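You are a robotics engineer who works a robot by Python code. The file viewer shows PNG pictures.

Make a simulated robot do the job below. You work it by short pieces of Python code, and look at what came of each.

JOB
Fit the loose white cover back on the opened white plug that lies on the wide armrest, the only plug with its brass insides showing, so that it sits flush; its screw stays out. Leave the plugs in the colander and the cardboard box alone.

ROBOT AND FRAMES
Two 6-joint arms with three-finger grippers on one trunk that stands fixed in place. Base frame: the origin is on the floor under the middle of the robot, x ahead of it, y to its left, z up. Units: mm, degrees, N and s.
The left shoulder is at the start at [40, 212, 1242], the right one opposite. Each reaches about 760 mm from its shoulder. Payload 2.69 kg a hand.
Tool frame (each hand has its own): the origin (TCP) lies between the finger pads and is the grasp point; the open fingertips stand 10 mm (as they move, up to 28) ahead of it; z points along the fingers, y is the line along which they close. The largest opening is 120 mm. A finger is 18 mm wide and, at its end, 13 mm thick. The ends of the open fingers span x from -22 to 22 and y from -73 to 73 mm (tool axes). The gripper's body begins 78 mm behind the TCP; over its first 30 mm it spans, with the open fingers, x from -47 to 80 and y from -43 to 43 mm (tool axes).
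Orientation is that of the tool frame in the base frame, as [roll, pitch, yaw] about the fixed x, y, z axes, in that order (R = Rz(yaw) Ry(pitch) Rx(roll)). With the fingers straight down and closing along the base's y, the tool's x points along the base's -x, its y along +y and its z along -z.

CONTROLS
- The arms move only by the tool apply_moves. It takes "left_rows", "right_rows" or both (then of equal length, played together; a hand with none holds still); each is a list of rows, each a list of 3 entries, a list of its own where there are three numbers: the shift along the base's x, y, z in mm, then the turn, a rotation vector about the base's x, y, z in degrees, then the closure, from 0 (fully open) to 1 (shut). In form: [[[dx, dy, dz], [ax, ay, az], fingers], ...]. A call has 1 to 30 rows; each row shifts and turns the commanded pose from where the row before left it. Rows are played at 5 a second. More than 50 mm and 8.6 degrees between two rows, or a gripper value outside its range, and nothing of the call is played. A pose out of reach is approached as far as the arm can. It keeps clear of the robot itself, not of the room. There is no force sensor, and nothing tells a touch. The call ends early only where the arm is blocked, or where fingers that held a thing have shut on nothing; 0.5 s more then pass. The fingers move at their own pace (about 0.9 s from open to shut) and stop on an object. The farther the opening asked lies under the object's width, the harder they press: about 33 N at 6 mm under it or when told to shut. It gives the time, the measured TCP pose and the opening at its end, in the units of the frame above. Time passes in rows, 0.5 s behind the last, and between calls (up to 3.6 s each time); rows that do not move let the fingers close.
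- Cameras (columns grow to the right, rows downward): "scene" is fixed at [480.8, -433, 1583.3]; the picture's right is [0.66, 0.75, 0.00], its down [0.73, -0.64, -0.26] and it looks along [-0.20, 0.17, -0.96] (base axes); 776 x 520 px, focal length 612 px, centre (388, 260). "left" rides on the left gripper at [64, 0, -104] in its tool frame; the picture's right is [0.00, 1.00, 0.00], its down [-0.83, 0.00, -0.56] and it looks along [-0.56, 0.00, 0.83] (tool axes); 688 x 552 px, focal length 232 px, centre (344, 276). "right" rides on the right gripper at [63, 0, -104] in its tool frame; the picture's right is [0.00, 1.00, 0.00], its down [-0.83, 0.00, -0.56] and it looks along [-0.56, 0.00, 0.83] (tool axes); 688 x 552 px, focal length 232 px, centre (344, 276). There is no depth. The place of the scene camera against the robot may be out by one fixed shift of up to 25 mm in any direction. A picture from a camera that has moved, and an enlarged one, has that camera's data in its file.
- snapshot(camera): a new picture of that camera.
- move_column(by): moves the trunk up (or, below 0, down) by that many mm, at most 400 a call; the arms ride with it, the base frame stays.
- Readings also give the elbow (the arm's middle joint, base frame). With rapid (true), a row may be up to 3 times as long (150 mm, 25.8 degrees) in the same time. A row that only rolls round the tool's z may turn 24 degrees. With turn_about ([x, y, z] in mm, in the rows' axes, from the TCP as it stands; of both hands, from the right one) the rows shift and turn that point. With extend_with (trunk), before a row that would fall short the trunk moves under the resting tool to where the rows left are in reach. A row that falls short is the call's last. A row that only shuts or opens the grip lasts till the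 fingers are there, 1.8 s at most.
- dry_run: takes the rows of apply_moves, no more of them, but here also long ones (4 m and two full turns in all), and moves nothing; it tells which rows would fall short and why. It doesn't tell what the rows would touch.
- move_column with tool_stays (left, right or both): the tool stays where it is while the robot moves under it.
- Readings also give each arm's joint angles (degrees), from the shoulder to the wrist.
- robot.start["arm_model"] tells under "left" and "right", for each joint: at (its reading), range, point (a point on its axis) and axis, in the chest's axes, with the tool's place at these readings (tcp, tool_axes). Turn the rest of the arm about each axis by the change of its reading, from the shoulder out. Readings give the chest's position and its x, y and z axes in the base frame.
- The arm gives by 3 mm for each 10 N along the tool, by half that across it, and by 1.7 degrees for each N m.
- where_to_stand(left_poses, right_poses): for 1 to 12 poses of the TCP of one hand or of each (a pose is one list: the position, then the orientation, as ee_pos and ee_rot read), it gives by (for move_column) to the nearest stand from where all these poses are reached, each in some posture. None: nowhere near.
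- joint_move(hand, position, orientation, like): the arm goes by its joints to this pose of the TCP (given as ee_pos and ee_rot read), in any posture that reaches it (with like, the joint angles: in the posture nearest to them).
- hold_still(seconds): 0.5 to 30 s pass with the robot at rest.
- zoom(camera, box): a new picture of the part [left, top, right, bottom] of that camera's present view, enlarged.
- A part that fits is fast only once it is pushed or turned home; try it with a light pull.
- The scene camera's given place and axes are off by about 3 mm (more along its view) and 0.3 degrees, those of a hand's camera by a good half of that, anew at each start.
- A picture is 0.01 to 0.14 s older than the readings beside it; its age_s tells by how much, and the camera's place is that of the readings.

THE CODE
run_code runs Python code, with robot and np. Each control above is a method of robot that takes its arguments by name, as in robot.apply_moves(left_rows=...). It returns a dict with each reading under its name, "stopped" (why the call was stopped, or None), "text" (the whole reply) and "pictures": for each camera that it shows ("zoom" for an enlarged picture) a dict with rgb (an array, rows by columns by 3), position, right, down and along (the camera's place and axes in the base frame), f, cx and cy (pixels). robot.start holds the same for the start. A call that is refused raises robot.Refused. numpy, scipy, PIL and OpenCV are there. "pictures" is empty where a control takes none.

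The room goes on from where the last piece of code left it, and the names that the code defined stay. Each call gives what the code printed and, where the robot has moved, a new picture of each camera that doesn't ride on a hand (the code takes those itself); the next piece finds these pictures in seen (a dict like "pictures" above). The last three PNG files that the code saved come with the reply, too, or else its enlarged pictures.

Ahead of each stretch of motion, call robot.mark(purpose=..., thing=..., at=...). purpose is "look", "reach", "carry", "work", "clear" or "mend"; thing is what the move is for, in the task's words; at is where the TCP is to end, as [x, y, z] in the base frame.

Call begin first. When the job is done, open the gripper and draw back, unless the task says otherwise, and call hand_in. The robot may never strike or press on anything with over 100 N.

Request:
begin()

```text
The code runs in /workdir/runs/start0.
t: 0.0
left_ee_pos: [351.8, 214.5, 819.7]
left_ee_rot: [-179.7, 0.1, -178.5]
left_finger_gap: 120.3
left_joint angles: [13.5, 5.0, 0.0, 97.4, 7.1, -111.8, 2.9]
left_elbow: [135.1, 238.0, 962.5]
right_ee_pos: [177.1, -628.7, 810.9]
right_ee_rot: [179.7, 0.5, -179.9]
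right_finger_gap: 119.9
right_joint angles: [-36.0, 79.1, 0.0, 69.7, 93.0, -52.8, -24.6]
right_elbow: [29.3, -496.5, 1179.1]
trunk travel left (down, up): [-369.0, 128.0]
chest position: [-19.5, -27.1, 1246.1]
chest axes: [[0.9999, 0.0002, 0.0158], [-0.0006, 0.9997, 0.0226], [-0.0158, -0.0226, 0.9996]]
at 0 s; pictures: scene
```

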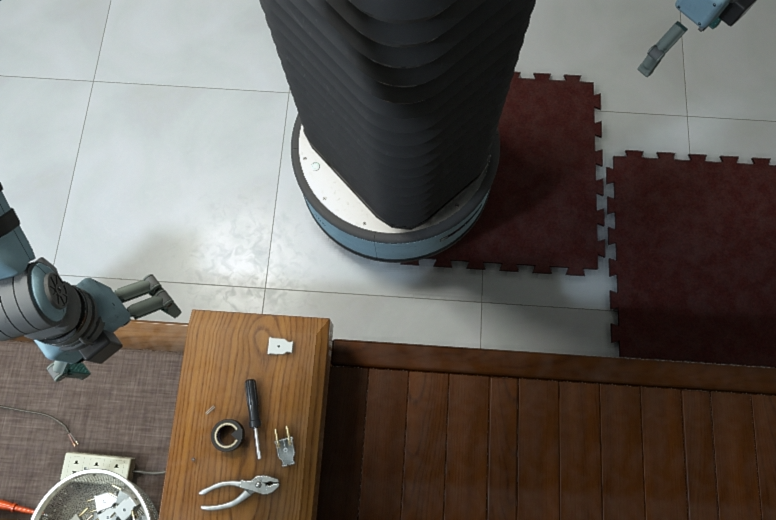

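```python
import os
from PIL import Image
print(robot.start.keys())
print(robot.start['arm_model'])
p=robot.start['pictures']['scene']
print({k:v for k,v in p.items() if k!='rgb'})
z1=robot.zoom(camera='scene',box=[140,290,370,520])
z2=robot.zoom(camera='scene',box=[250,320,310,370])
z3=robot.zoom(camera='scene',box=[250,415,320,475])
for i,z in enumerate((z1,z2,z3)):
    q=z['pictures']['zoom']; print(q['rgb'].shape,{k:v for k,v in q.items() if k!='rgb'})
```

```text
dict_keys(['stopped', 'text', 't', 'left_ee_pos', 'left_ee_rot', 'left_finger_gap', 'left_joint angles', 'left_elbow', 'right_ee_pos', 'right_ee_rot', 'right_finger_gap', 'right_joint angles', 'right_elbow', 'trunk travel left (down, up)', 'chest position', 'chest axes', 'pictures', 'arm_model'])
{'left': {'at': [13.53, 5.02, 0.0, 97.41, 7.1, -111.8, 2.87], 'range': [[-66.0, 170.0], [-23.0, 147.0], [0.0, 0.0], [2.0, 144.0], [-164.0, 164.0], [-115.0, 115.0], [-172.0, 172.0]], 'point': [[59.5, 175.3, -9.4], [59.5, 239.9, -10.9], [78.6, 245.7, -96.5], [150.3, 259.3, -290.3], [231.6, 260.9, -290.1], [384.3, 260.4, -234.5], [382.5, 257.5, -289.4]], 'axis': [[0.0004, -0.9997, 0.0226], [0.9758, 0.0053, 0.2184], [0.0, 0.0, 0.0], [0.0195, -0.9978, -0.063], [-0.9396, 0.0032, -0.3422], [-0.0229, -0.9983, 0.0534], [0.0318, 0.0526, 0.9981]], 'slides': [False, False, False, False, False, False, False], 'tcp': [377.2, 248.8, -454.5], 'tool_axes': [[-0.9991, -0.0255, 0.0332], [-0.0272, 0.9983, -0.0518], [-0.0318, -0.0526, -0.9981]]}, 'right': {'at': [-35.98, 79.06, 0.0, 69.71, 92.99, -52.82, -24.58], 'range': [[-66.0, 170.0], [-23.0, 147.0], [0.0, 0.0], [2.0, 144.0], [-164.0, 164.0], [-115.0, 115.0], [-172.0, 172.0]], 'point': [[59.6, -119.4, -2.8], [59.7, -184.1, -1.3], [49.7, -270.7, -12.7], [48.5, -473.2, -56.0], [92.2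, -525.7, -100.0], [207.7, -583.2, -198.8], [206.4, -585.4, -253.7]], 'axis': [[0.0004, -0.9997, 0.0226], [-0.7998, 0.0133, 0.6002], [0.0, 0.0, 0.0], [0.5895, -0.1718, 0.7893], [0.7108, -0.354, -0.6079], [-0.414, -0.9092, 0.0453], [-0.0235, -0.0391, -0.999]], 'slides': [False, False, False, False, False, False, False], 'tcp': [202.5, -591.9, -418.9], 'tool_axes': [[-0.9997, -0.001, 0.0235], [-0.002, 0.9992, -0.039], [-0.0235, -0.0391, -0.999]]}}
{'position': array([ 480.8, -433. , 1583.3]), 'right': array([0.6587, 0.7524, 0.    ]), 'down': array([ 0.726 , -0.6356, -0.2624]), 'along': array([-0.1974,  0.1729, -0.965 ]), 'f': 611.6, 'cx': 388.0, 'cy': 260.0, 'age_s': 0.03}
(520, 776, 3) {'position': array([ 480.8, -433. , 1583.3]), 'right': array([0.6587, 0.7524, 0.    ]), 'down': array([ 0.726 , -0.6356, -0.2624]), 'along': array([-0.1974,  0.1729, -0.965 ]), 'f': 1382.7, 'cx': 688.7, 'cy': -67.8, 'age_s': 0.03}
(520, 776, 3) {'position': array([ 480.8, -433. , 1583.3]), 'right': array([0.6587, 0.7524, 0.    ]), 'down': array([ 0.726 , -0.6356, -0.2624]), 'along': array([-0.1974,  0.1729, -0.965 ]), 'f': 6360.3, 'cx': 1511.2, 'cy': -624.0, 'age_s': 0.03}
(520, 776, 3) {'position': array([ 480.8, -433. , 1583.3]), 'right': array([0.6587, 0.7524, 0.    ]), 'down': array([ 0.726 , -0.6356, -0.2624]), 'along': array([-0.1974,  0.1729, -0.965 ]), 'f': 5300.3, 'cx': 1280.7, 'cy': -1343.3, 'age_s': 0.03}
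at 0 s; pictures: 002_zoom.png, 003_zoom.png, 004_zoom.png
```

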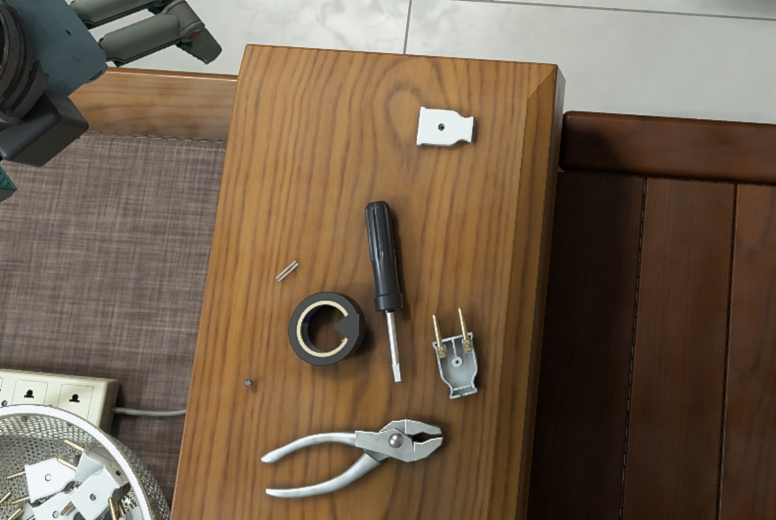

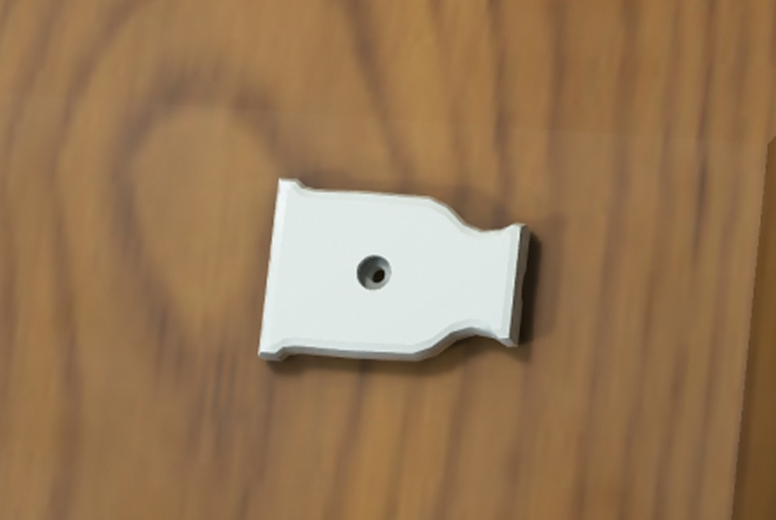

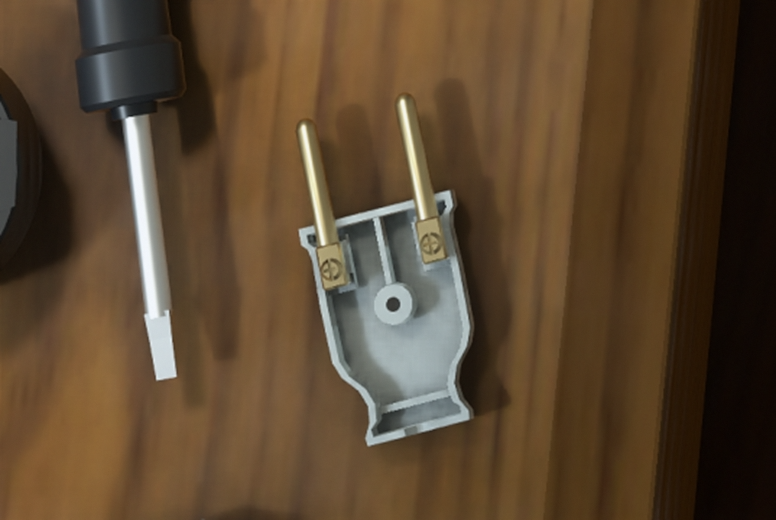

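```python
S0=robot.start['pictures']['scene']
Zc=z2['pictures']['zoom']; Zp=z3['pictures']['zoom']; Za=z1['pictures']['zoom']
R0=robot.snapshot(camera='right')['pictures']['right']
L0=robot.snapshot(camera='left')['pictures']['left']
for n,q in (('R0',R0),('L0',L0)):
    print({k:v for k,v in q.items() if k!='rgb'})
    Image.fromarray(q['rgb']).resize((1376,1104),Image.BICUBIC).save(n+'.png')
```

```text
{'position': array([ 113.3, -630.4,  915.9]), 'right': array([-0.0064,  1.    ,  0.007 ]), 'down': array([0.8268, 0.0014, 0.5626]), 'along': array([ 0.5626,  0.0094, -0.8267]), 'f': 231.9, 'cx': 344.0, 'cy': 276.0, 'age_s': 0.036}
{'position': array([288.2, 212.7, 922.7]), 'right': array([-0.0226,  0.9997, -0.0082]), 'down': array([0.8311, 0.0233, 0.5555]), 'along': array([ 0.5556,  0.0057, -0.8315]), 'f': 231.9, 'cx': 344.0, 'cy': 276.0, 'age_s': 0.022}
at 0 s; pictures: R0.png, L0.png
```

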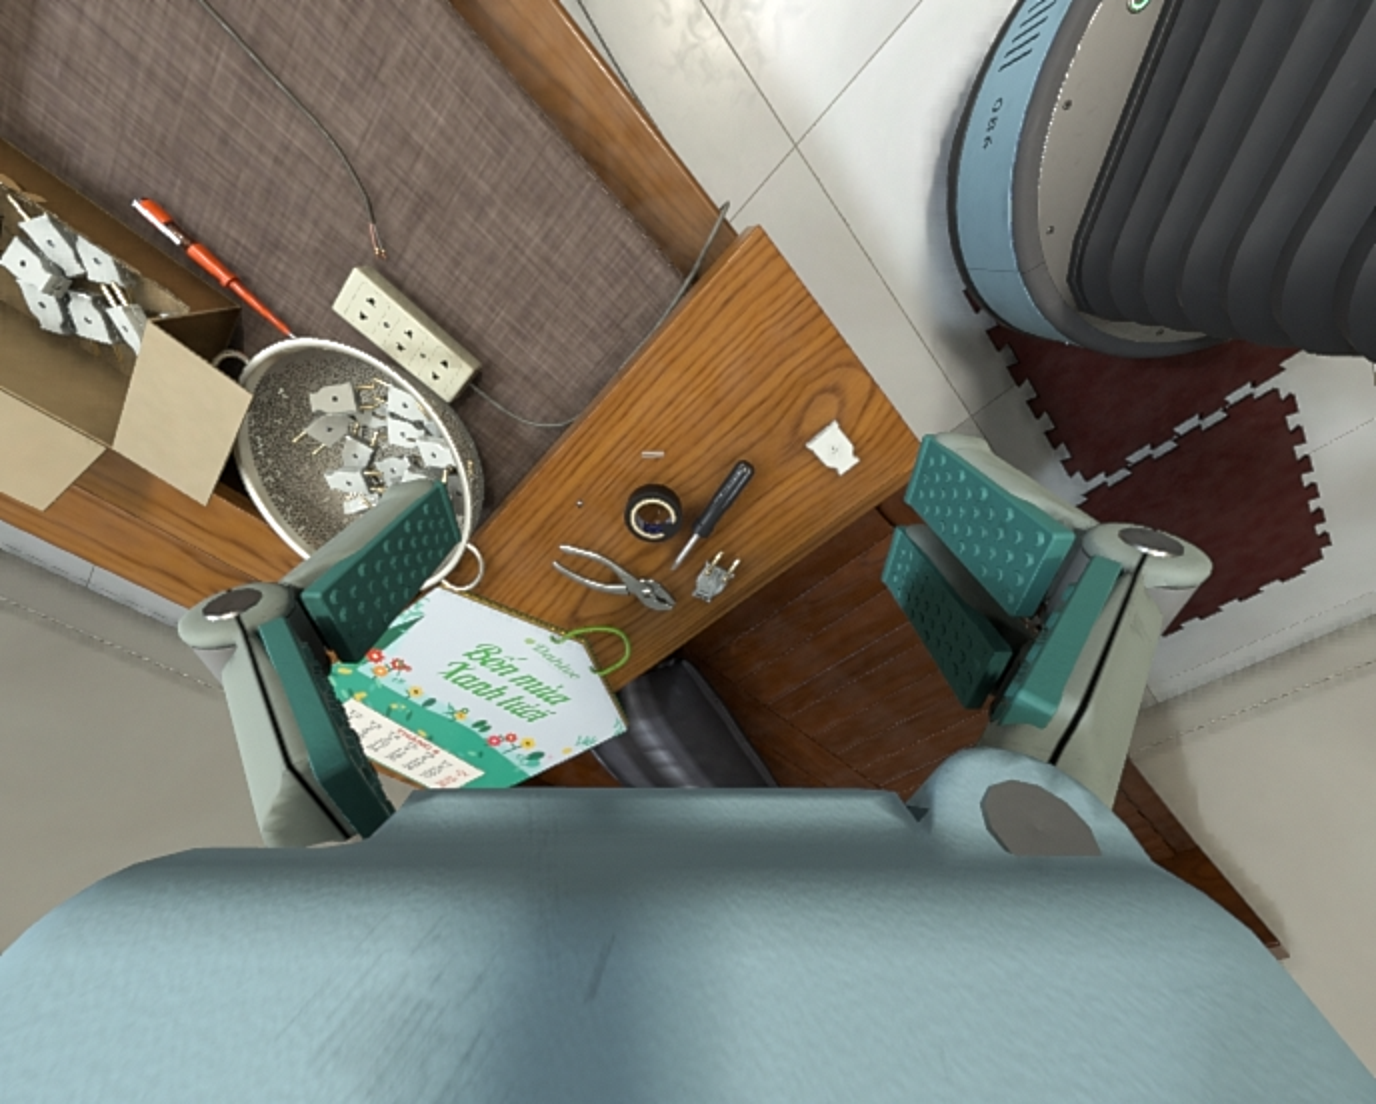

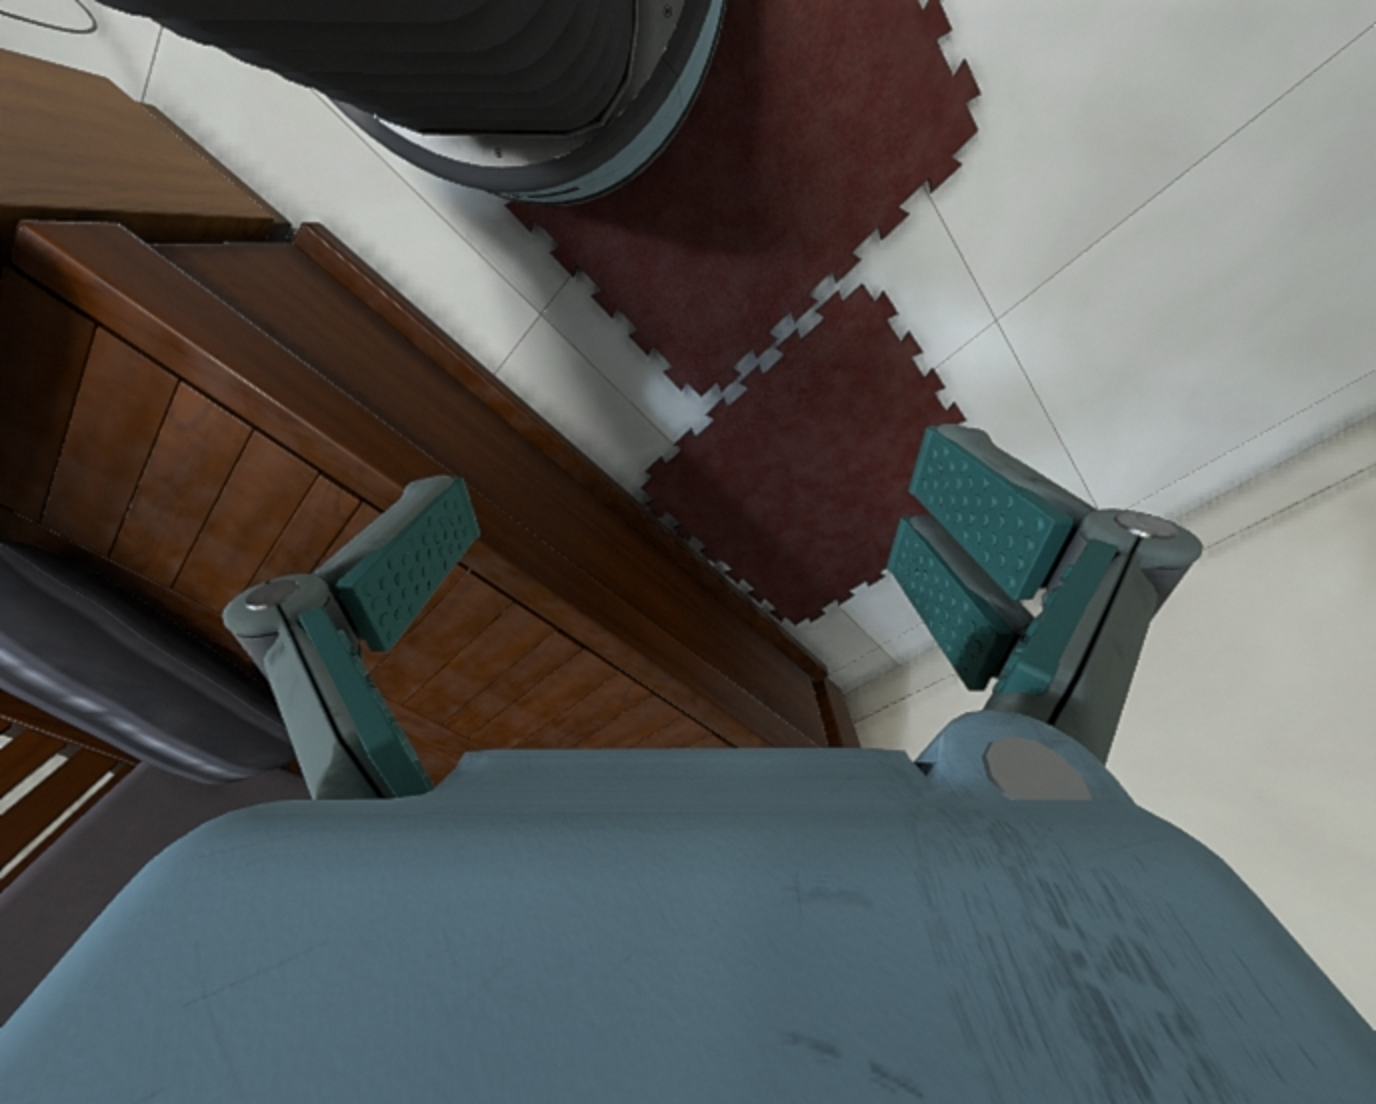

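```python
def zoom(cam,box):
    return robot.zoom(camera=cam,box=box)['pictures']['zoom']
Rc=zoom('right',[386,199,446,249])
Rp=zoom('right',[326,264,386,314])
Rb=zoom('right',[140,180,240,265])
for q in (Rc,Rp): print(q['rgb'].shape,{k:v for k,v in q.items() if k!='rgb'})
```

```text
(552, 688, 3) {'position': array([ 113.3, -630.4,  915.9]), 'right': array([-0.0064,  1.    ,  0.007 ]), 'down': array([0.8268, 0.0014, 0.5626]), 'along': array([ 0.5626,  0.0094, -0.8267]), 'f': 2560.2, 'cx': -450.9, 'cy': 850.1, 'age_s': 0.036}
(552, 688, 3) {'position': array([ 113.3, -630.4,  915.9]), 'right': array([-0.0064,  1.    ,  0.007 ]), 'down': array([0.8268, 0.0014, 0.5626]), 'along': array([ 0.5626,  0.0094, -0.8267]), 'f': 2560.2, 'cx': 211.5, 'cy': 132.5, 'age_s': 0.036}
at 0 s; pictures: 007_zoom.png, 008_zoom.png, 009_zoom.png
```

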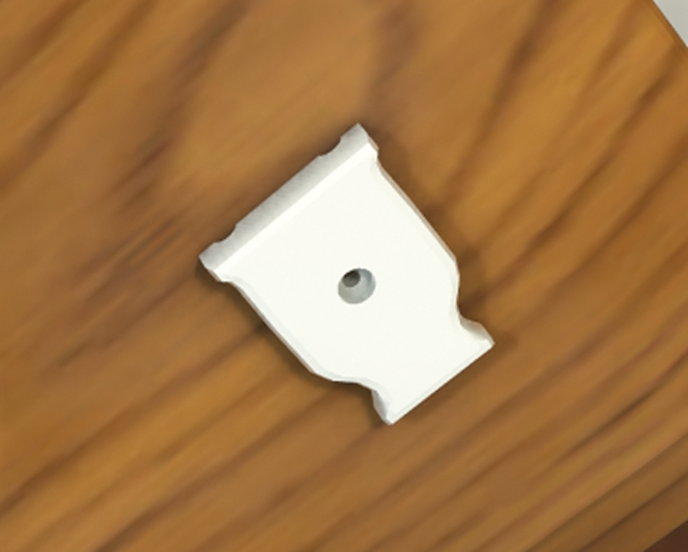

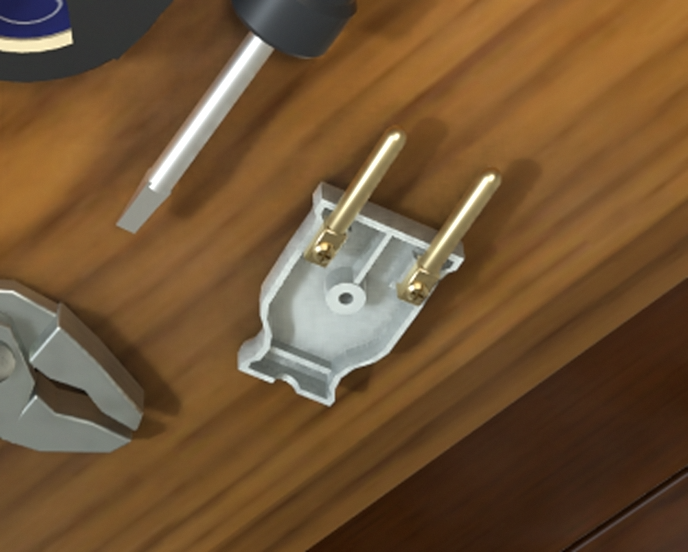

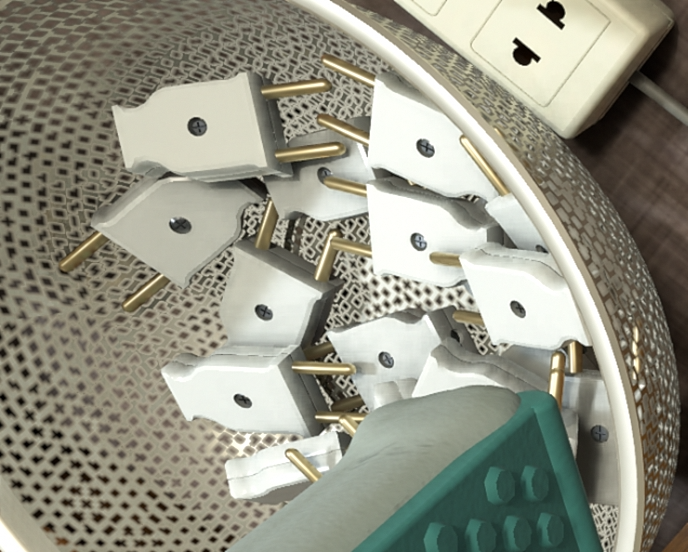

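```python
def ray(q,u,v):
    d=q['along']+q['right']*(u-q['cx'])/q['f']+q['down']*(v-q['cy'])/q['f']
    return np.array(q['position'],float),d/np.linalg.norm(d)
def tri(*obs):
    A=np.zeros((3,3));b=np.zeros(3);rs=[]
    for q,u,v in obs:
        o,d=ray(q,u,v);M=np.eye(3)-np.outer(d,d);A+=M;b+=M@o;rs.append((o,M))
    p=np.linalg.solve(A,b)
    return p,[round(float(np.linalg.norm(M@(p-o))),2) for o,M in rs]
def onz(q,u,v,z):
    o,d=ray(q,u,v);return o+d*(z-o[2])/d[2]
def proj(q,P):
    r=np.asarray(P,float)-q['position']
    z=r@q['along']
    return np.stack([q['cx']+q['f']*(r@q['right'])/z,q['cy']+q['f']*(r@q['down'])/z],-1)
np.set_printoptions(precision=2,suppress=True)
print('cover hole',tri((Zc,373,272),(Rc,356.5,286)))
print('cover wide top corners',tri((Zc,280,179),(Rc,219,277)),tri((Zc,259,353),(Rc,376,150)))
print('cover narrow',tri((Zc,521,225),(Rc,391,422)),tri((Zc,509,342),(Rc,493,344)))
print('--or swapped')
print('cover wide top corners',tri((Zc,280,179),(Rc,376,150)),tri((Zc,259,353),(Rc,219,277)))
print('cover narrow',tri((Zc,521,225),(Rc,493,344)),tri((Zc,509,342),(Rc,391,422)))
print('boss',tri((Zp,393,304),(Rp,346,298)))
print('pins',tri((Zp,305,121),(Rp,399,131)),tri((Zp,405,95),(Rp,496,173)))
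print('narrow',tri((Zp,367,444),(Rp,238,369)),tri((Zp,472,417),(Rp,331,405)))
```

```text
cover hole (array([ 261.9 , -493.08,  533.71]), [7.61, 7.61])
cover wide top corners (array([ 249.22, -506.58,  548.02]), [21.25, 21.25]) (array([ 250.14, -504.09,  527.05]), [6.86, 6.86])
cover narrow (array([ 277.9 , -477.54,  540.59]), [16.67, 16.67]) (array([ 279.01, -475.57,  528.1 ]), [2.16, 2.16])
--or swapped
cover wide top corners (array([ 239.89, -494.66,  534.26]), [7.29, 7.29]) (array([ 260.01, -515.44,  535.44]), [7.57, 7.57])
cover narrow (array([ 271.84, -469.51,  533.09]), [7.31, 7.31]) (array([ 285.37, -483.28,  533.55]), [7.38, 7.38])
boss (array([ 401.4 , -592.09,  542.14]), [9.42, 9.42])
pins (array([ 364.75, -583.99,  541.  ]), [9.45, 9.45]) (array([ 373.74, -566.45,  540.97]), [9.24, 9.24])
narrow (array([ 417.41, -611.52,  543.38]), [9.67, 9.67]) (array([ 426.81, -593.81,  542.49]), [9.64, 9.64])
at 0 s; pictures: none, as the robot has not moved
```

```python
Sf=zoom('scene',[90,255,200,335])
Rf1=zoom('right',[140,225,255,335])
Rf2=zoom('right',[425,205,560,360])
```

```text
at 0 s; pictures: 010_zoom.png, 011_zoom.png, 012_zoom.png
```

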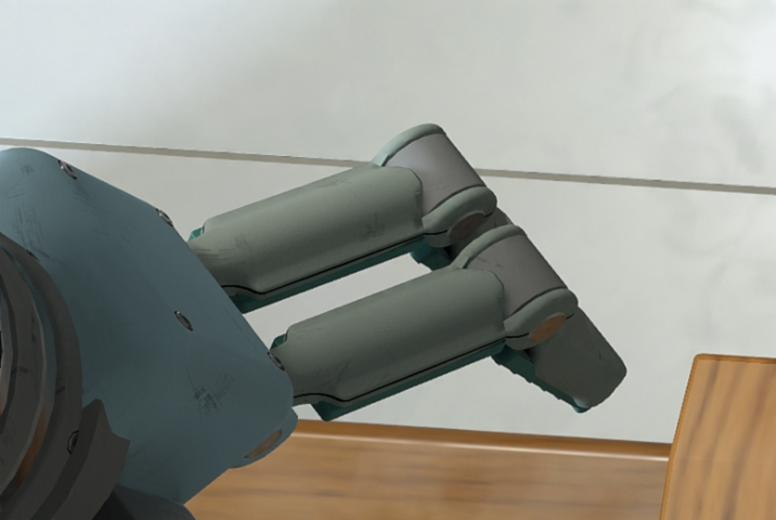

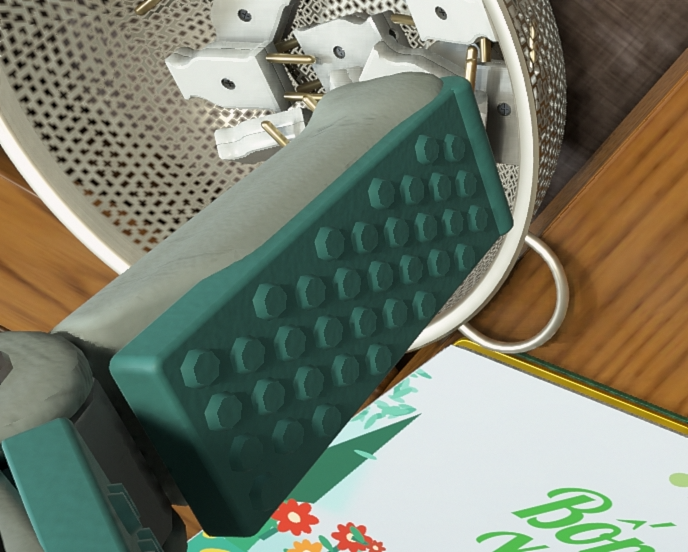

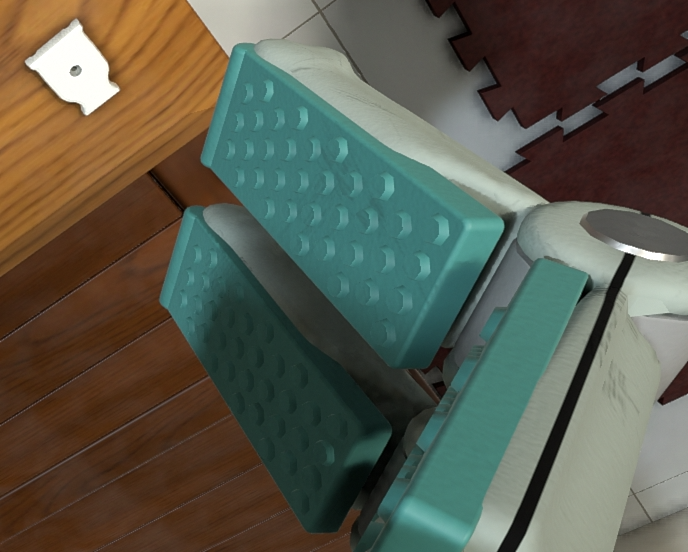

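```python
from scipy.spatial.transform import Rotation as Rot
from scipy.optimize import least_squares
def Rof(rpy): return Rot.from_euler('xyz',rpy,degrees=True).as_matrix()
def totool(q,pos,rpy):
    R=Rof(rpy);r=dict(q)
    r['position']=R.T@(q['position']-np.array(pos))
    for k in('right','down','along'): r[k]=R.T@q[k]
    return r
def onax(q,u,v,ax,val):
    o,d=ray(q,u,v);return o+d*(val-o[ax])/d[ax]
st=robot.start
t1=totool(Rf1,st['right_ee_pos'],st['right_ee_rot']);t2=totool(Rf2,st['right_ee_pos'],st['right_ee_rot'])
print(t1['position'],t1['right'],t1['down'],t1['along'])
for uv in [(470,82),(513,225),(455,92),(503,234),(160,362),(262,535)]: print('thumb',uv,onax(t1,*uv,1,-60))
for uv in [(233,47),(201,161),(246,52),(210,168),(186,210),(160,302),(465,222),(392,365),(308,530)]: print('fing',uv,onax(t2,*uv,1,60))
# scene shift
pairs=[((Zc,373,272),(Rc,356.5,286)),((Zc,280,179),(Rc,376,150)),((Zc,259,353),(Rc,219,277)),((Zc,521,225),(Rc,493,344)),((Zc,509,342),(Rc,391,422)),
((Zp,393,304),(Rp,346,298)),((Zp,305,121),(Rp,399,131)),((Zp,405,95),(Rp,496,173)),((Zp,367,444),(Rp,238,369)),((Zp,472,417),(Rp,331,405))]
print('floor', onz(S0,265.5,288,0),onz(R0,398,73,0)); print(onz(S0,482,301,0),onz(L0,271.5,156.5,0)); print(onz(S0,688,117,0),onz(L0,498.5,160,0))
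R=Rof(st['right_ee_rot']);P=np.array(st['right_ee_pos'])+R@onax(t2,160,302,1,60)
print(P,onz(Sf,580,411,P[2]))
```

```text
[  62.88   -1.04 -105.56] [ 0.  1. -0.] [-0.83  0.   -0.56] [-0.56  0.    0.83]
thumb (470, 82) [ 13.72 -60.    -1.72]
thumb (513, 225) [ -2.55 -60.    -2.04]
thumb (455, 92) [ 14.11 -60.    -4.75]
thumb (503, 234) [ -2.18 -60.    -4.36]
thumb (160, 362) [ 15.24 -60.   -46.84]
thumb (262, 535) [ -1.2  -60.   -46.41]
fing (233, 47) [21.46 60.   10.57]
fing (201, 161) [ 3.19 60.   10.1 ]
fing (246, 52) [22.12 60.    6.69]
fing (210, 168) [ 3.65 60.    6.88]
fing (186, 210) [-5.85 60.   10.26]
fing (160, 302) [-24.35  60.     9.88]
fing (465, 222) [ 22.7   60.   -39.89]
fing (392, 365) [  5.14  60.   -40.01]
fing (308, 530) [-21.46  60.   -40.23]
floor [   0.96 -444.18    0.  ] [   0.23 -462.85    0.  ]
[404.27 -36.72   0.  ] [399.4  -51.11   0.  ]
[403.63 776.97   0.  ] [391.5  759.02   0.  ]
[ 201.43 -568.61  801.55] [ 197.96 -551.63  801.55]
at 0 s; pictures: none, as the robot has not moved
```

```python
def rpy_for(xdir):  # fingers down, tool x pointing to heading xdir
    return [180,0,xdir]
print(Rof(rpy_for(225)))
poses=[[258,-503,555]+rpy_for(-135),[258,-503,620]+rpy_for(-135),[395,-598,620]+rpy_for(152.5),[395,-598,555]+rpy_for(152.5)]
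r=robot.where_to_stand(right_poses=poses);print(r['text'])
for p in poses: print(robot.where_to_stand(right_poses=[p])['text'])
```

```text
[[-0.71 -0.71 -0.  ]
 [-0.71  0.71  0.  ]
 [ 0.    0.   -1.  ]]
by: None
by: -300.0
by: -200.0
by: None
by: None
at 0 s; pictures: scene
```

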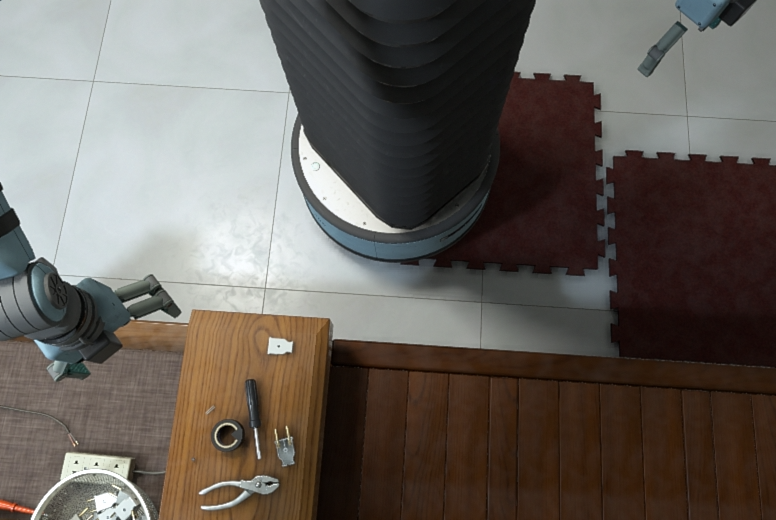

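```python
def shifted(q,s):
    r=dict(q);r['position']=q['position']+np.array(s);return r
Pf=np.array(st['right_ee_pos'])+R@np.array([-22,62,10])
def res(s):
    out=[]
    for a,b in pairs:
        o1,d1=ray(shifted(a[0],s),*a[1:]);o2,d2=ray(shifted(b[0],[0,3,-2]),*b[1:]);n=np.cross(d1,d2);n/=np.linalg.norm(n);out.append((o1-o2)@n/4)
    out+=list((onz(shifted(S0,s),265.5,288,0)-onz(shifted(R0,[0,3,-2]),398,73,0))[:2]/6)
    out+=list((onz(shifted(S0,s),482,301,0)-onz(L0,271.5,156.5,0))[:2]/6)
    out+=list((onz(shifted(S0,s),688,117,0)-onz(L0,498.5,160,0))[:2]/6)
    out+=list((onz(shifted(Sf,s),580,411,Pf[2])-Pf)[:2]/2)
    return out
s=least_squares(res,[0,0,0]);print(s.x,s.fun);sh=s.x
for a,b in pairs: print(tri((shifted(a[0],sh),)+a[1:],(shifted(b[0],[0,3,-2]),)+b[1:]))
```

```text
[ -2.   -16.28  -5.03] [ 0.02  0.11  0.15  0.08  0.16 -0.29 -0.34 -0.27 -0.38 -0.39  0.   -0.04
  0.52 -0.52  1.73 -0.36 -0.68 -0.28]
(array([ 259.6 , -502.01,  547.27]), [0.04, 0.04])
(array([ 238.15, -503.75,  549.02]), [0.21, 0.21])
(array([ 257.85, -523.65,  548.6 ]), [0.31, 0.31])
(array([ 269.23, -479.15,  546.54]), [0.16, 0.16])
(array([ 282.52, -492.35,  546.16]), [0.32, 0.32])
(array([ 398.15, -598.13,  548.19]), [0.58, 0.58])
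(array([ 361.72, -590.16,  547.97]), [0.69, 0.69])
(array([ 370.4 , -572.94,  548.28]), [0.55, 0.55])
(array([ 414.31, -617.29,  548.64]), [0.76, 0.76])
(array([ 423.37, -599.83,  548.12]), [0.77, 0.77])
at 0 s; pictures: none, as the robot has not moved
```

```python
AM=robot.start['arm_model']['right']
CP=np.array(st['chest position']);CA=np.array(st['chest axes']).T
def fk(qj,dz=0):
    p=np.array(AM['tcp']);Rt=np.array(AM['tool_axes']).T
    el=np.array(AM['point'][3])
    for i in range(6,-1,-1):
        a=np.array(AM['axis'][i])
        if np.linalg.norm(a)<.5: continue
        Ri=Rot.from_rotvec(a/np.linalg.norm(a)*np.radians(qj[i]-AM['at'][i])).as_matrix();c=np.array(AM['point'][i])
        p=c+Ri@(p-c);Rt=Ri@Rt
        if i<3: el=c+Ri@(el-c)
    return CP+[0,0,dz]+CA@p,CA@Rt,CP+[0,0,dz]+CA@el
print(fk(AM['at']))
idx=[0,1,3,4,5,6];rng=np.array(AM['range'])[idx]
def ik(P,Rm,dz,q0=None):
    q0=np.array(AM['at'] if q0 is None else q0,float)
    def f(x):
        q=np.zeros(7);q[idx]=x;p,Rt,_=fk(q,dz)
        return np.r_[p-P,500*Rot.from_matrix(Rt@Rm.T).as_rotvec()]
    s=least_squares(f,np.clip(q0[idx],rng[:,0]+.1,rng[:,1]-.1),bounds=(rng[:,0],rng[:,1]))
    q=np.zeros(7);q[idx]=s.x
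    return q,np.linalg.norm(s.fun)
def Rtool(xdir,lean=0,side=0): # lean>0: fingers point toward -tool x heading (body leans toward camera side)
    return Rof([180,0,xdir])@Rot.from_euler('y',-lean,degrees=True).as_matrix()@Rot.from_euler('x',side,degrees=True).as_matrix()
print(Rtool(152.5,15))
tip=np.array([396,-597,550.])
for lean in (0,3,5,8,10,15,20,30):
    Rm=Rtool(152.5,lean);P=tip-26*Rm[:,2]
    q,e=ik(P,Rm,-365);print(lean,P,q,round(e,1),robot.where_to_stand(right_poses=[list(P)+list(Rot.from_matrix(Rm).as_euler('xyz',degrees=True))])['text'])
```

```text
(array([ 189.95, -609.31,  817.19]), array([[-1.  , -0.  , -0.01],
       [-0.  ,  1.  , -0.02],
       [ 0.01, -0.02, -1.  ]]), array([  30.16, -498.88, 1180.19]))
[[-0.86  0.46  0.23]
 [ 0.45  0.89 -0.12]
 [-0.26  0.   -0.97]]
0 [ 396. -597.  576.] [-66.   127.04   0.    51.88 156.71 -54.31  -9.19] 27.0 by: None
3 [ 394.79 -596.37  575.96] [-66.   126.48   0.    52.82 156.86 -50.8   -9.5 ] 17.0 by: None
5 [ 393.99 -595.95  575.9 ] [-66.   126.08   0.    53.53 156.95 -48.34  -9.71] 10.5 by: None
8 [ 392.79 -595.33  575.75] [-66.   125.44   0.    54.77 157.03 -44.47 -10.02] 1.0 by: None
10 [ 392.   -594.92  575.61] [-63.47 123.96   0.    58.49 153.15 -40.85  -7.7 ] 0.0 by: -300.0
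15 [ 390.03 -593.89  575.11] [-56.68 119.44   0.    67.69 139.33 -32.89   1.46] 0.0 by: -300.0
20 [ 388.11 -592.89  574.43] [-50.6  114.3    0.    75.22 121.17 -27.49  14.43] 0.0 by: -300.0
30 [ 384.47 -591.    572.52] [-12.21  79.92   0.    86.75  65.19 -50.51  31.28] 0.0 by: -300.0
at 0 s; pictures: scene
```

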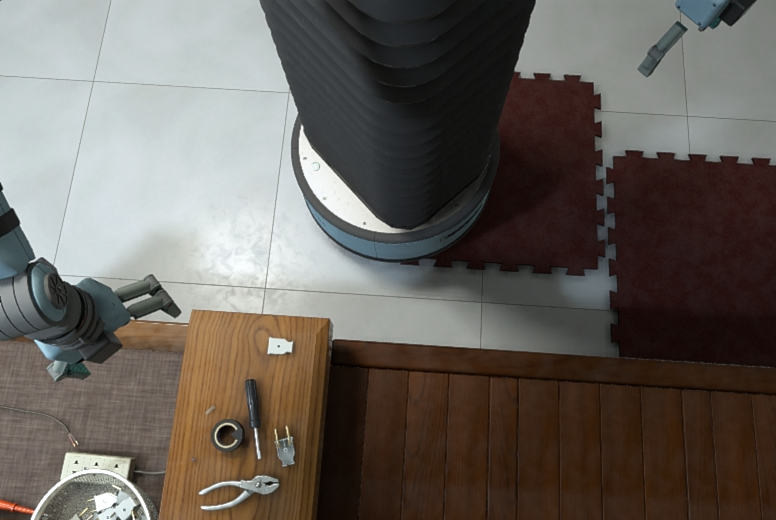

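```python
P0=np.array(st['right_ee_pos']);Rs=Rof(st['right_ee_rot'])
def rv(Ra,Rb): return np.degrees(Rot.from_matrix(Rb@Ra.T).as_rotvec())
for lean in (0,3,5,8):
    Rm=Rtool(152.5,lean);P=tip-26*Rm[:,2]
    print(lean,robot.dry_run(right_rows=[[list(P-P0),list(rv(Rs,Rm)),0]])['text'])
    print(ik(P,Rm,-369,[60,50,0,30,40,-80,0]))
```

```text
0 right hand would fall short: row 1 (row 1: the arm is stretched; short by 219.0 mm and 19.0 degrees; the last pose is in reach with the trunk moved by -350.0 mm; with extend_with the robot looks for a place from which the rows are in reach)
(array([ 60.01,  48.13,   0.  ,  27.05,  21.97, -95.56, -14.25]), np.float64(7.724001924199712e-13))
3 right hand would fall short: row 1 (row 1: the arm is stretched; short by 214.0 mm and 19.0 degrees; the last pose is in reach with the trunk moved by -300.0 mm; with extend_with the robot looks for a place from which the rows are in reach)
(array([ 50.01,  50.55,   0.  ,  40.69,  30.84, -97.99,  -8.99]), np.float64(4.294177220860309e-13))
5 right hand would fall short: row 1 (row 1: the arm is stretched; short by 211.0 mm and 18.0 degrees; the last pose is in reach with the trunk moved by -300.0 mm; with extend_with the robot looks for a place from which the rows are in reach)
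(array([ 45.03,  52.13,   0.  ,  46.91,  35.42, -97.75,  -5.93]), np.float64(5.7475262801862105e-12))
8 right hand would fall short: row 1 (row 1: the arm is stretched; short by 207.0 mm and 18.0 degrees; the last pose is in reach with the trunk moved by -250.0 mm; with extend_with the robot looks for a place from which the rows are in reach)
(array([ 38.37,  54.57,   0.  ,  54.5 ,  41.41, -95.97,  -1.61]), np.float64(3.9373507753724797e-13))
at 0 s; pictures: scene
```

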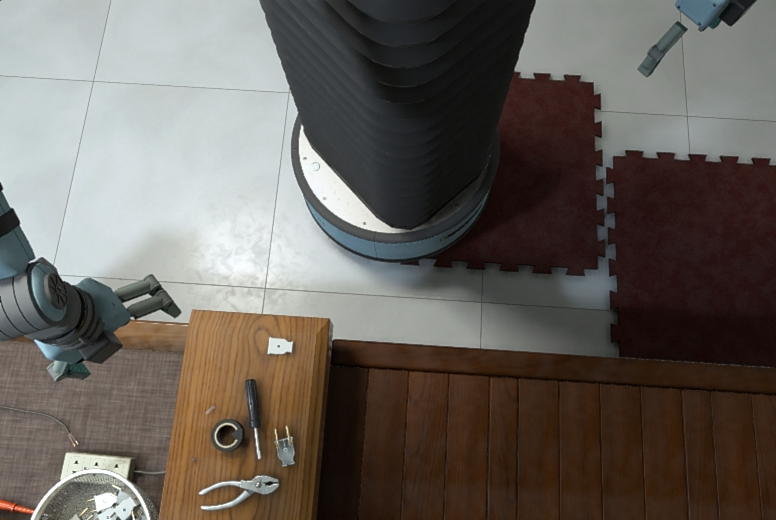

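```python
S0s=shifted(S0,sh)
for z in (300,400,450): print(z,onz(S0s,335,340,z),onz(S0s,776,367,z),onz(L0,60,112,z),onz(L0,368,373,z))
off=fk(AM['at'])[0]-P0
q=np.array(AM['at'])
for dz in np.linspace(0,-365,9):
    q,e=ik(P0+off,Rs,dz,q);print(dz,q,round(e,1),fk(q,dz)[2])
Pc=np.array([257,-505,570.])
print('to cover')
for t in np.linspace(0,1,7):
    q,e=ik(P0+(Pc-P0)*t+off,Rtool(180+45*t,2*t),-365,q);print(q,round(e,1),fk(q,-365)[2])
print('to plug')
Pp=np.array([396,-597,600.])
for t in np.linspace(0,1,7):
    q,e=ik(Pc+[0,0,30]+(Pp-Pc-[0,0,30])*t+off,Rtool(225-72.5*t,2),-365,q);print(q,round(e,1),fk(q,-365)[2])
```

```text
300 [ 274.75 -417.86  300.  ] [918.2  232.31 300.  ] [ 285.9  -420.65  300.  ] [1223.19  336.11  300.  ]
400 [ 290.71 -420.32  400.  ] [883.82 178.99 400.  ] [ 286.27 -318.94  400.  ] [1073.04  316.29  400.  ]
450 [ 298.7  -421.55  450.  ] [866.64 152.33 450.  ] [ 286.46 -268.08  450.  ] [997.97 306.38 450.  ]
0.0 [-36.27  79.07   0.    68.4   96.08 -52.36 -27.48] 0.0 [  29.87 -498.89 1180.28]
-45.625 [-46.55  90.     0.    66.97 113.3  -48.65 -32.36] 22.6 [  59.48 -504.22 1175.75]
-91.25 [-36.37  90.     0.    62.25 109.83 -60.03 -33.7 ] 46.8 [  62.75 -504.21 1133.81]
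-136.875 [-23.38  90.     0.    57.97 103.83 -72.93 -34.64] 63.8 [  65.88 -504.21 1093.61]
-182.5 [ -7.9   90.     0.    55.36  95.44 -86.59 -35.06] 72.5 [  67.91 -504.21 1055.17]
-228.125 [   8.62   90.      0.     55.43   86.01 -100.13  -34.81] 72.3 [  67.88 -504.21 1017.52]
-273.75 [  24.1    90.      0.     58.17   77.65 -112.78  -33.95] 63.2 [  65.79 -504.21  979.06]
-319.375 [  23.85   95.92    0.     60.88   83.72 -115.    -31.58] 48.4 [  53.62 -502.67  960.97]
-365.0 [  20.68  103.23    0.     61.38   91.94 -115.    -30.55] 33.7 [  42.72 -496.47  949.06]
to cover
[  20.32  103.35    0.     61.79   91.87 -115.    -30.14] 33.3 [  42.96 -496.33  949.62]
[  22.83   96.72    0.     68.81   88.   -115.    -30.34] 47.4 [  52.72 -502.22  918.88]
[  23.81   90.      0.     74.89   84.17 -114.9   -31.12] 59.8 [  65.84 -504.21  887.69]
[  11.59   90.      0.     81.17   89.09 -103.56  -31.3 ] 66.1 [  67.62 -504.21  882.07]
[  0.08  90.     0.    88.19  91.03 -91.8  -31.78] 62.3 [  68.18 -504.21  876.54]
[-10.28  90.     0.    94.77  90.32 -80.58 -32.84] 49.0 [  67.73 -504.21  871.57]
[-19.28  90.01   0.   100.18  87.83 -70.59 -34.66] 27.7 [  66.62 -504.21  867.36]
to plug
[-12.25  90.01   0.   100.32  89.13 -77.88 -34.71] 35.2 [  67.54 -504.21  870.64]
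[-11.35  90.01   0.    96.35  89.73 -77.63 -26.61] 15.7 [  67.63 -504.21  871.06]
[  1.22  79.75   0.    91.86  80.44 -89.66 -18.96] 0.0 [  69.28 -499.51  824.91]
[  18.08   66.8     0.     82.89   65.41 -103.24  -15.35] 0.0 [ 102.65 -480.43  775.32]
[  29.92   59.19    0.     72.67   52.9  -108.16  -12.29] 0.0 [ 139.36 -462.72  760.19]
[  41.1    53.37    0.     60.36   40.54 -108.46   -9.48] 0.0 [ 176.3  -446.17  762.94]
[  53.92   48.47    0.     43.62   27.54 -103.97   -6.71] 0.0 [ 213.83 -430.34  784.48]
at 0 s; pictures: none, as the robot has not moved
```

```python
fk0=fk
def fk(qj,dz=0):
    p,Rt,el=fk0(qj,dz);return CA@p+[0,-1,4],CA@Rt,CA@el
print(fk(AM['at'])[0],P0)
for dz in (-140,-160,-180,-200,-220,-250,-280,-300):
    print(dz,[ (ik(np.array([255,-507,z]),Rtool(225,2),dz,[-10,50,0,70,60,-60,-30])) for z in (568,610)])
for dz in (-300,-330,-350,-365):
    print(dz,[ (ik(np.array([395,-597,z]),Rtool(152.5,l),dz,[40,50,0,40,30,-90,0])) for z,l in ((575,0),(575,2))])
print('path 1');q=np.array(AM['at'])
for t in np.linspace(0,1,6):
    q,e=ik(P0+(np.array([252,-511,811])-P0)*t,Rtool(180+45*t,2*t),0,q);print(q,round(e,1))
print(robot.dry_run(right_rows=[[list(np.array([252,-511,811])-P0),list(rv(Rs,Rtool(225,2))),0.6]])['text'])
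```

```text
[ 177.39 -628.56  810.09] [ 177.1 -628.7  810.9]
-140 [(array([ -3.05,  43.52,   0.  ,  67.36,  46.98, -70.4 , -61.33]), np.float64(3.2058276374214893e-13)), (array([ -7.86,  50.16,   0.  ,  78.72,  52.14, -74.54, -53.95]), np.float64(2.946211079571094e-13))]
-160 [(array([ -5.52,  46.6 ,   0.  ,  73.08,  49.35, -72.61, -57.79]), np.float64(3.9977569905913464e-12)), (array([ -9.99,  53.87,   0.  ,  83.2 ,  55.22, -75.56, -50.65]), np.float64(1.053382777945858e-12))]
-180 [(array([ -7.77,  49.96,   0.  ,  78.14,  52.05, -74.25, -54.39]), np.float64(2.386062227987789e-13)), (array([-12.14,  57.98,   0.  ,  87.22,  58.67, -75.89, -47.4 ]), np.float64(3.2878944833425756e-13))]
-200 [(array([ -9.93,  53.65,   0.  ,  82.67,  55.1 , -75.29, -51.08]), np.float64(4.132648534769889e-13)), (array([-14.5 ,  62.64,   0.  ,  90.85,  62.57, -75.38, -44.2 ]), np.float64(3.640274346871312e-13))]
-220 [(array([-12.11,  57.75,   0.  ,  86.74,  58.53, -75.66, -47.82]), np.float64(4.191324469785101e-13)), (array([-17.36,  68.12,   0.  ,  94.1 ,  67.08, -73.68, -41.02]), np.float64(3.327536701117696e-12))]
-250 [(array([-15.82,  64.96,   0.  ,  92.09,  64.55, -74.56, -43.01]), np.float64(3.018356713325746e-13)), (array([-25.17,  80.22,   0.  ,  98.32,  76.56, -65.99, -36.01]), np.float64(2.8832817186875004e-12))]
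-280 [(array([-21.49,  74.75,   0.  ,  96.63,  72.43, -69.87, -38.18]), np.float64(5.671994987939158e-13)), (array([-29.78,  90.01,   0.  ,  99.46,  84.72, -60.59, -34.12]), np.float64(10.920660215166631))]
-300 [(array([-34.11,  90.01,   0.  ,  99.1 ,  83.91, -55.87, -34.01]), np.float64(0.5934817345398663)), (array([-25.62,  90.01,   0.  ,  99.59,  85.58, -65.06, -34.4 ]), np.float64(19.575781539189745))]
-300 [(array([ 61.25,  43.24,   0.  ,  12.02,  17.92, -80.43, -14.93]), np.float64(3.3471050366140402)), (array([ 52.78,  44.25,   0.  ,  25.01,  23.84, -84.72, -11.68]), np.float64(4.132845354138593e-13))]
-330 [(array([ 57.  ,  44.84,   0.  ,  25.32,  21.02, -90.42, -12.06]), np.float64(4.626823556107897e-13)), (array([ 50.36,  46.14,   0.  ,  35.1 ,  26.22, -92.64,  -8.84]), np.float64(1.6047067448304709e-13))]
-350 [(array([ 55.96,  45.88,   0.  ,  31.28,  22.24, -95.5 , -10.65]), np.float64(3.528830189421597e-13)), (array([ 50.54,  47.16,   0.  ,  39.05,  26.81, -96.69,  -7.82]), np.float64(2.130071837646251e-13))]
-365 [(array([ 56.18,  46.52,   0.  ,  34.23,  22.53, -98.6 , -10.05]), np.float64(3.8840626638245215e-13)), (array([ 51.21,  47.81,   0.  ,  41.26,  26.92, -99.43,  -7.34]), np.float64(2.2554029510530566e-13))]
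path 1
[-35.95  79.22   0.    70.1   92.19 -53.17 -23.57] 0.0
[-35.01  79.03   0.    76.2   87.32 -53.68 -24.9 ] 0.0
[-31.06  76.62   0.    81.21  80.74 -57.27 -27.45] 0.0
[-25.74  72.73   0.    85.3   74.15 -62.73 -31.61] 0.0
[-20.1   68.02   0.    88.59  68.14 -68.98 -37.21] 0.0
[-14.58  62.83   0.    91.12  62.69 -75.42 -43.95] 0.0
every row is in reach
at 0 s; pictures: scene
```

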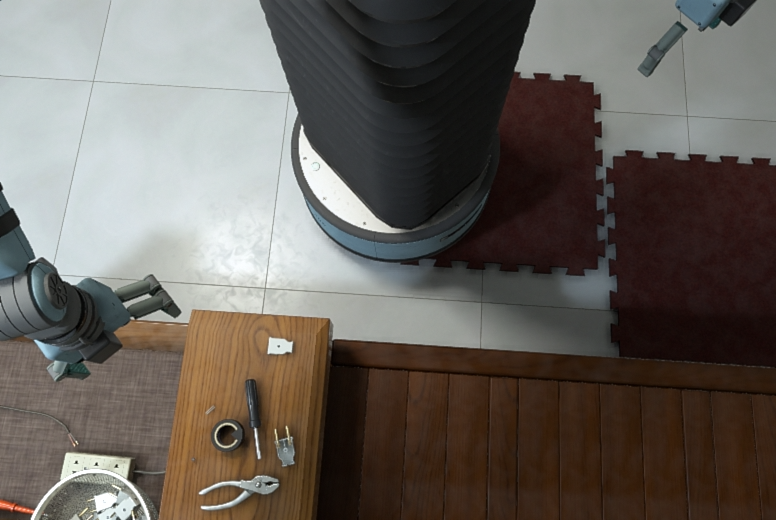

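```python
import cv2
def mosaic(cam,box,k):
    W,H=(776,520) if cam=='scene' else (688,552)
    w,h=W/k,H/k
    base=robot.snapshot(camera=cam)['pictures'][cam]
    l,t,r,b=box
    OW,OH=int((r-l)*k),int((b-t)*k)
    out=np.zeros((OH,OW,3),np.float32);cnt=np.zeros((OH,OW,1),np.float32)
    m=dict(base);m['f']=base['f']*k;m['cx']=(base['cx']-l)*k;m['cy']=(base['cy']-t)*k
    nx=max(1,int(np.ceil((r-l-w)/(w-4)))+1);ny=max(1,int(np.ceil((b-t-h)/(h-4)))+1)
    for x in np.linspace(l,max(l,r-w),nx):
        for y in np.linspace(t,max(t,b-h),ny):
            x0=int(min(round(x),W-int(w)));y0=int(min(round(y),H-int(h)))
            z=zoom(cam,[x0,y0,x0+int(w),y0+int(h)])
            s=m['f']/z['f']
            M=np.array([[s,0,m['cx']-s*z['cx']+.5*s-.5],[0,s,m['cy']-s*z['cy']+.5*s-.5]])
            a=cv2.warpAffine(z['rgb'].astype(np.float32),M,(OW,OH),flags=cv2.INTER_CUBIC,borderMode=cv2.BORDER_REPLICATE)
            k1=cv2.warpAffine(np.ones((H,W),np.float32),M,(OW,OH),flags=cv2.INTER_LINEAR)[...,None]
            out+=a*k1;cnt+=k1
    m['rgb']=np.clip(out/np.maximum(cnt,1e-3),0,255).astype(np.uint8)
    return m
def save(q,name,box=None,s=1):
    im=Image.fromarray(q['rgb'] if isinstance(q,dict) else q)
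    if box: im=im.crop(box)
    if s!=1: im=im.resize((int(im.width*s),int(im.height*s)),Image.LANCZOS)
    im.save(name+'.png')
MS=mosaic('scene',[140,300,345,520],6)
M0=mosaic('right',[200,100,480,350],6)
save(MS,'MS');save(M0,'M0',s=0.8)
```

```text
at 0 s; pictures: MS.png, M0.png
```

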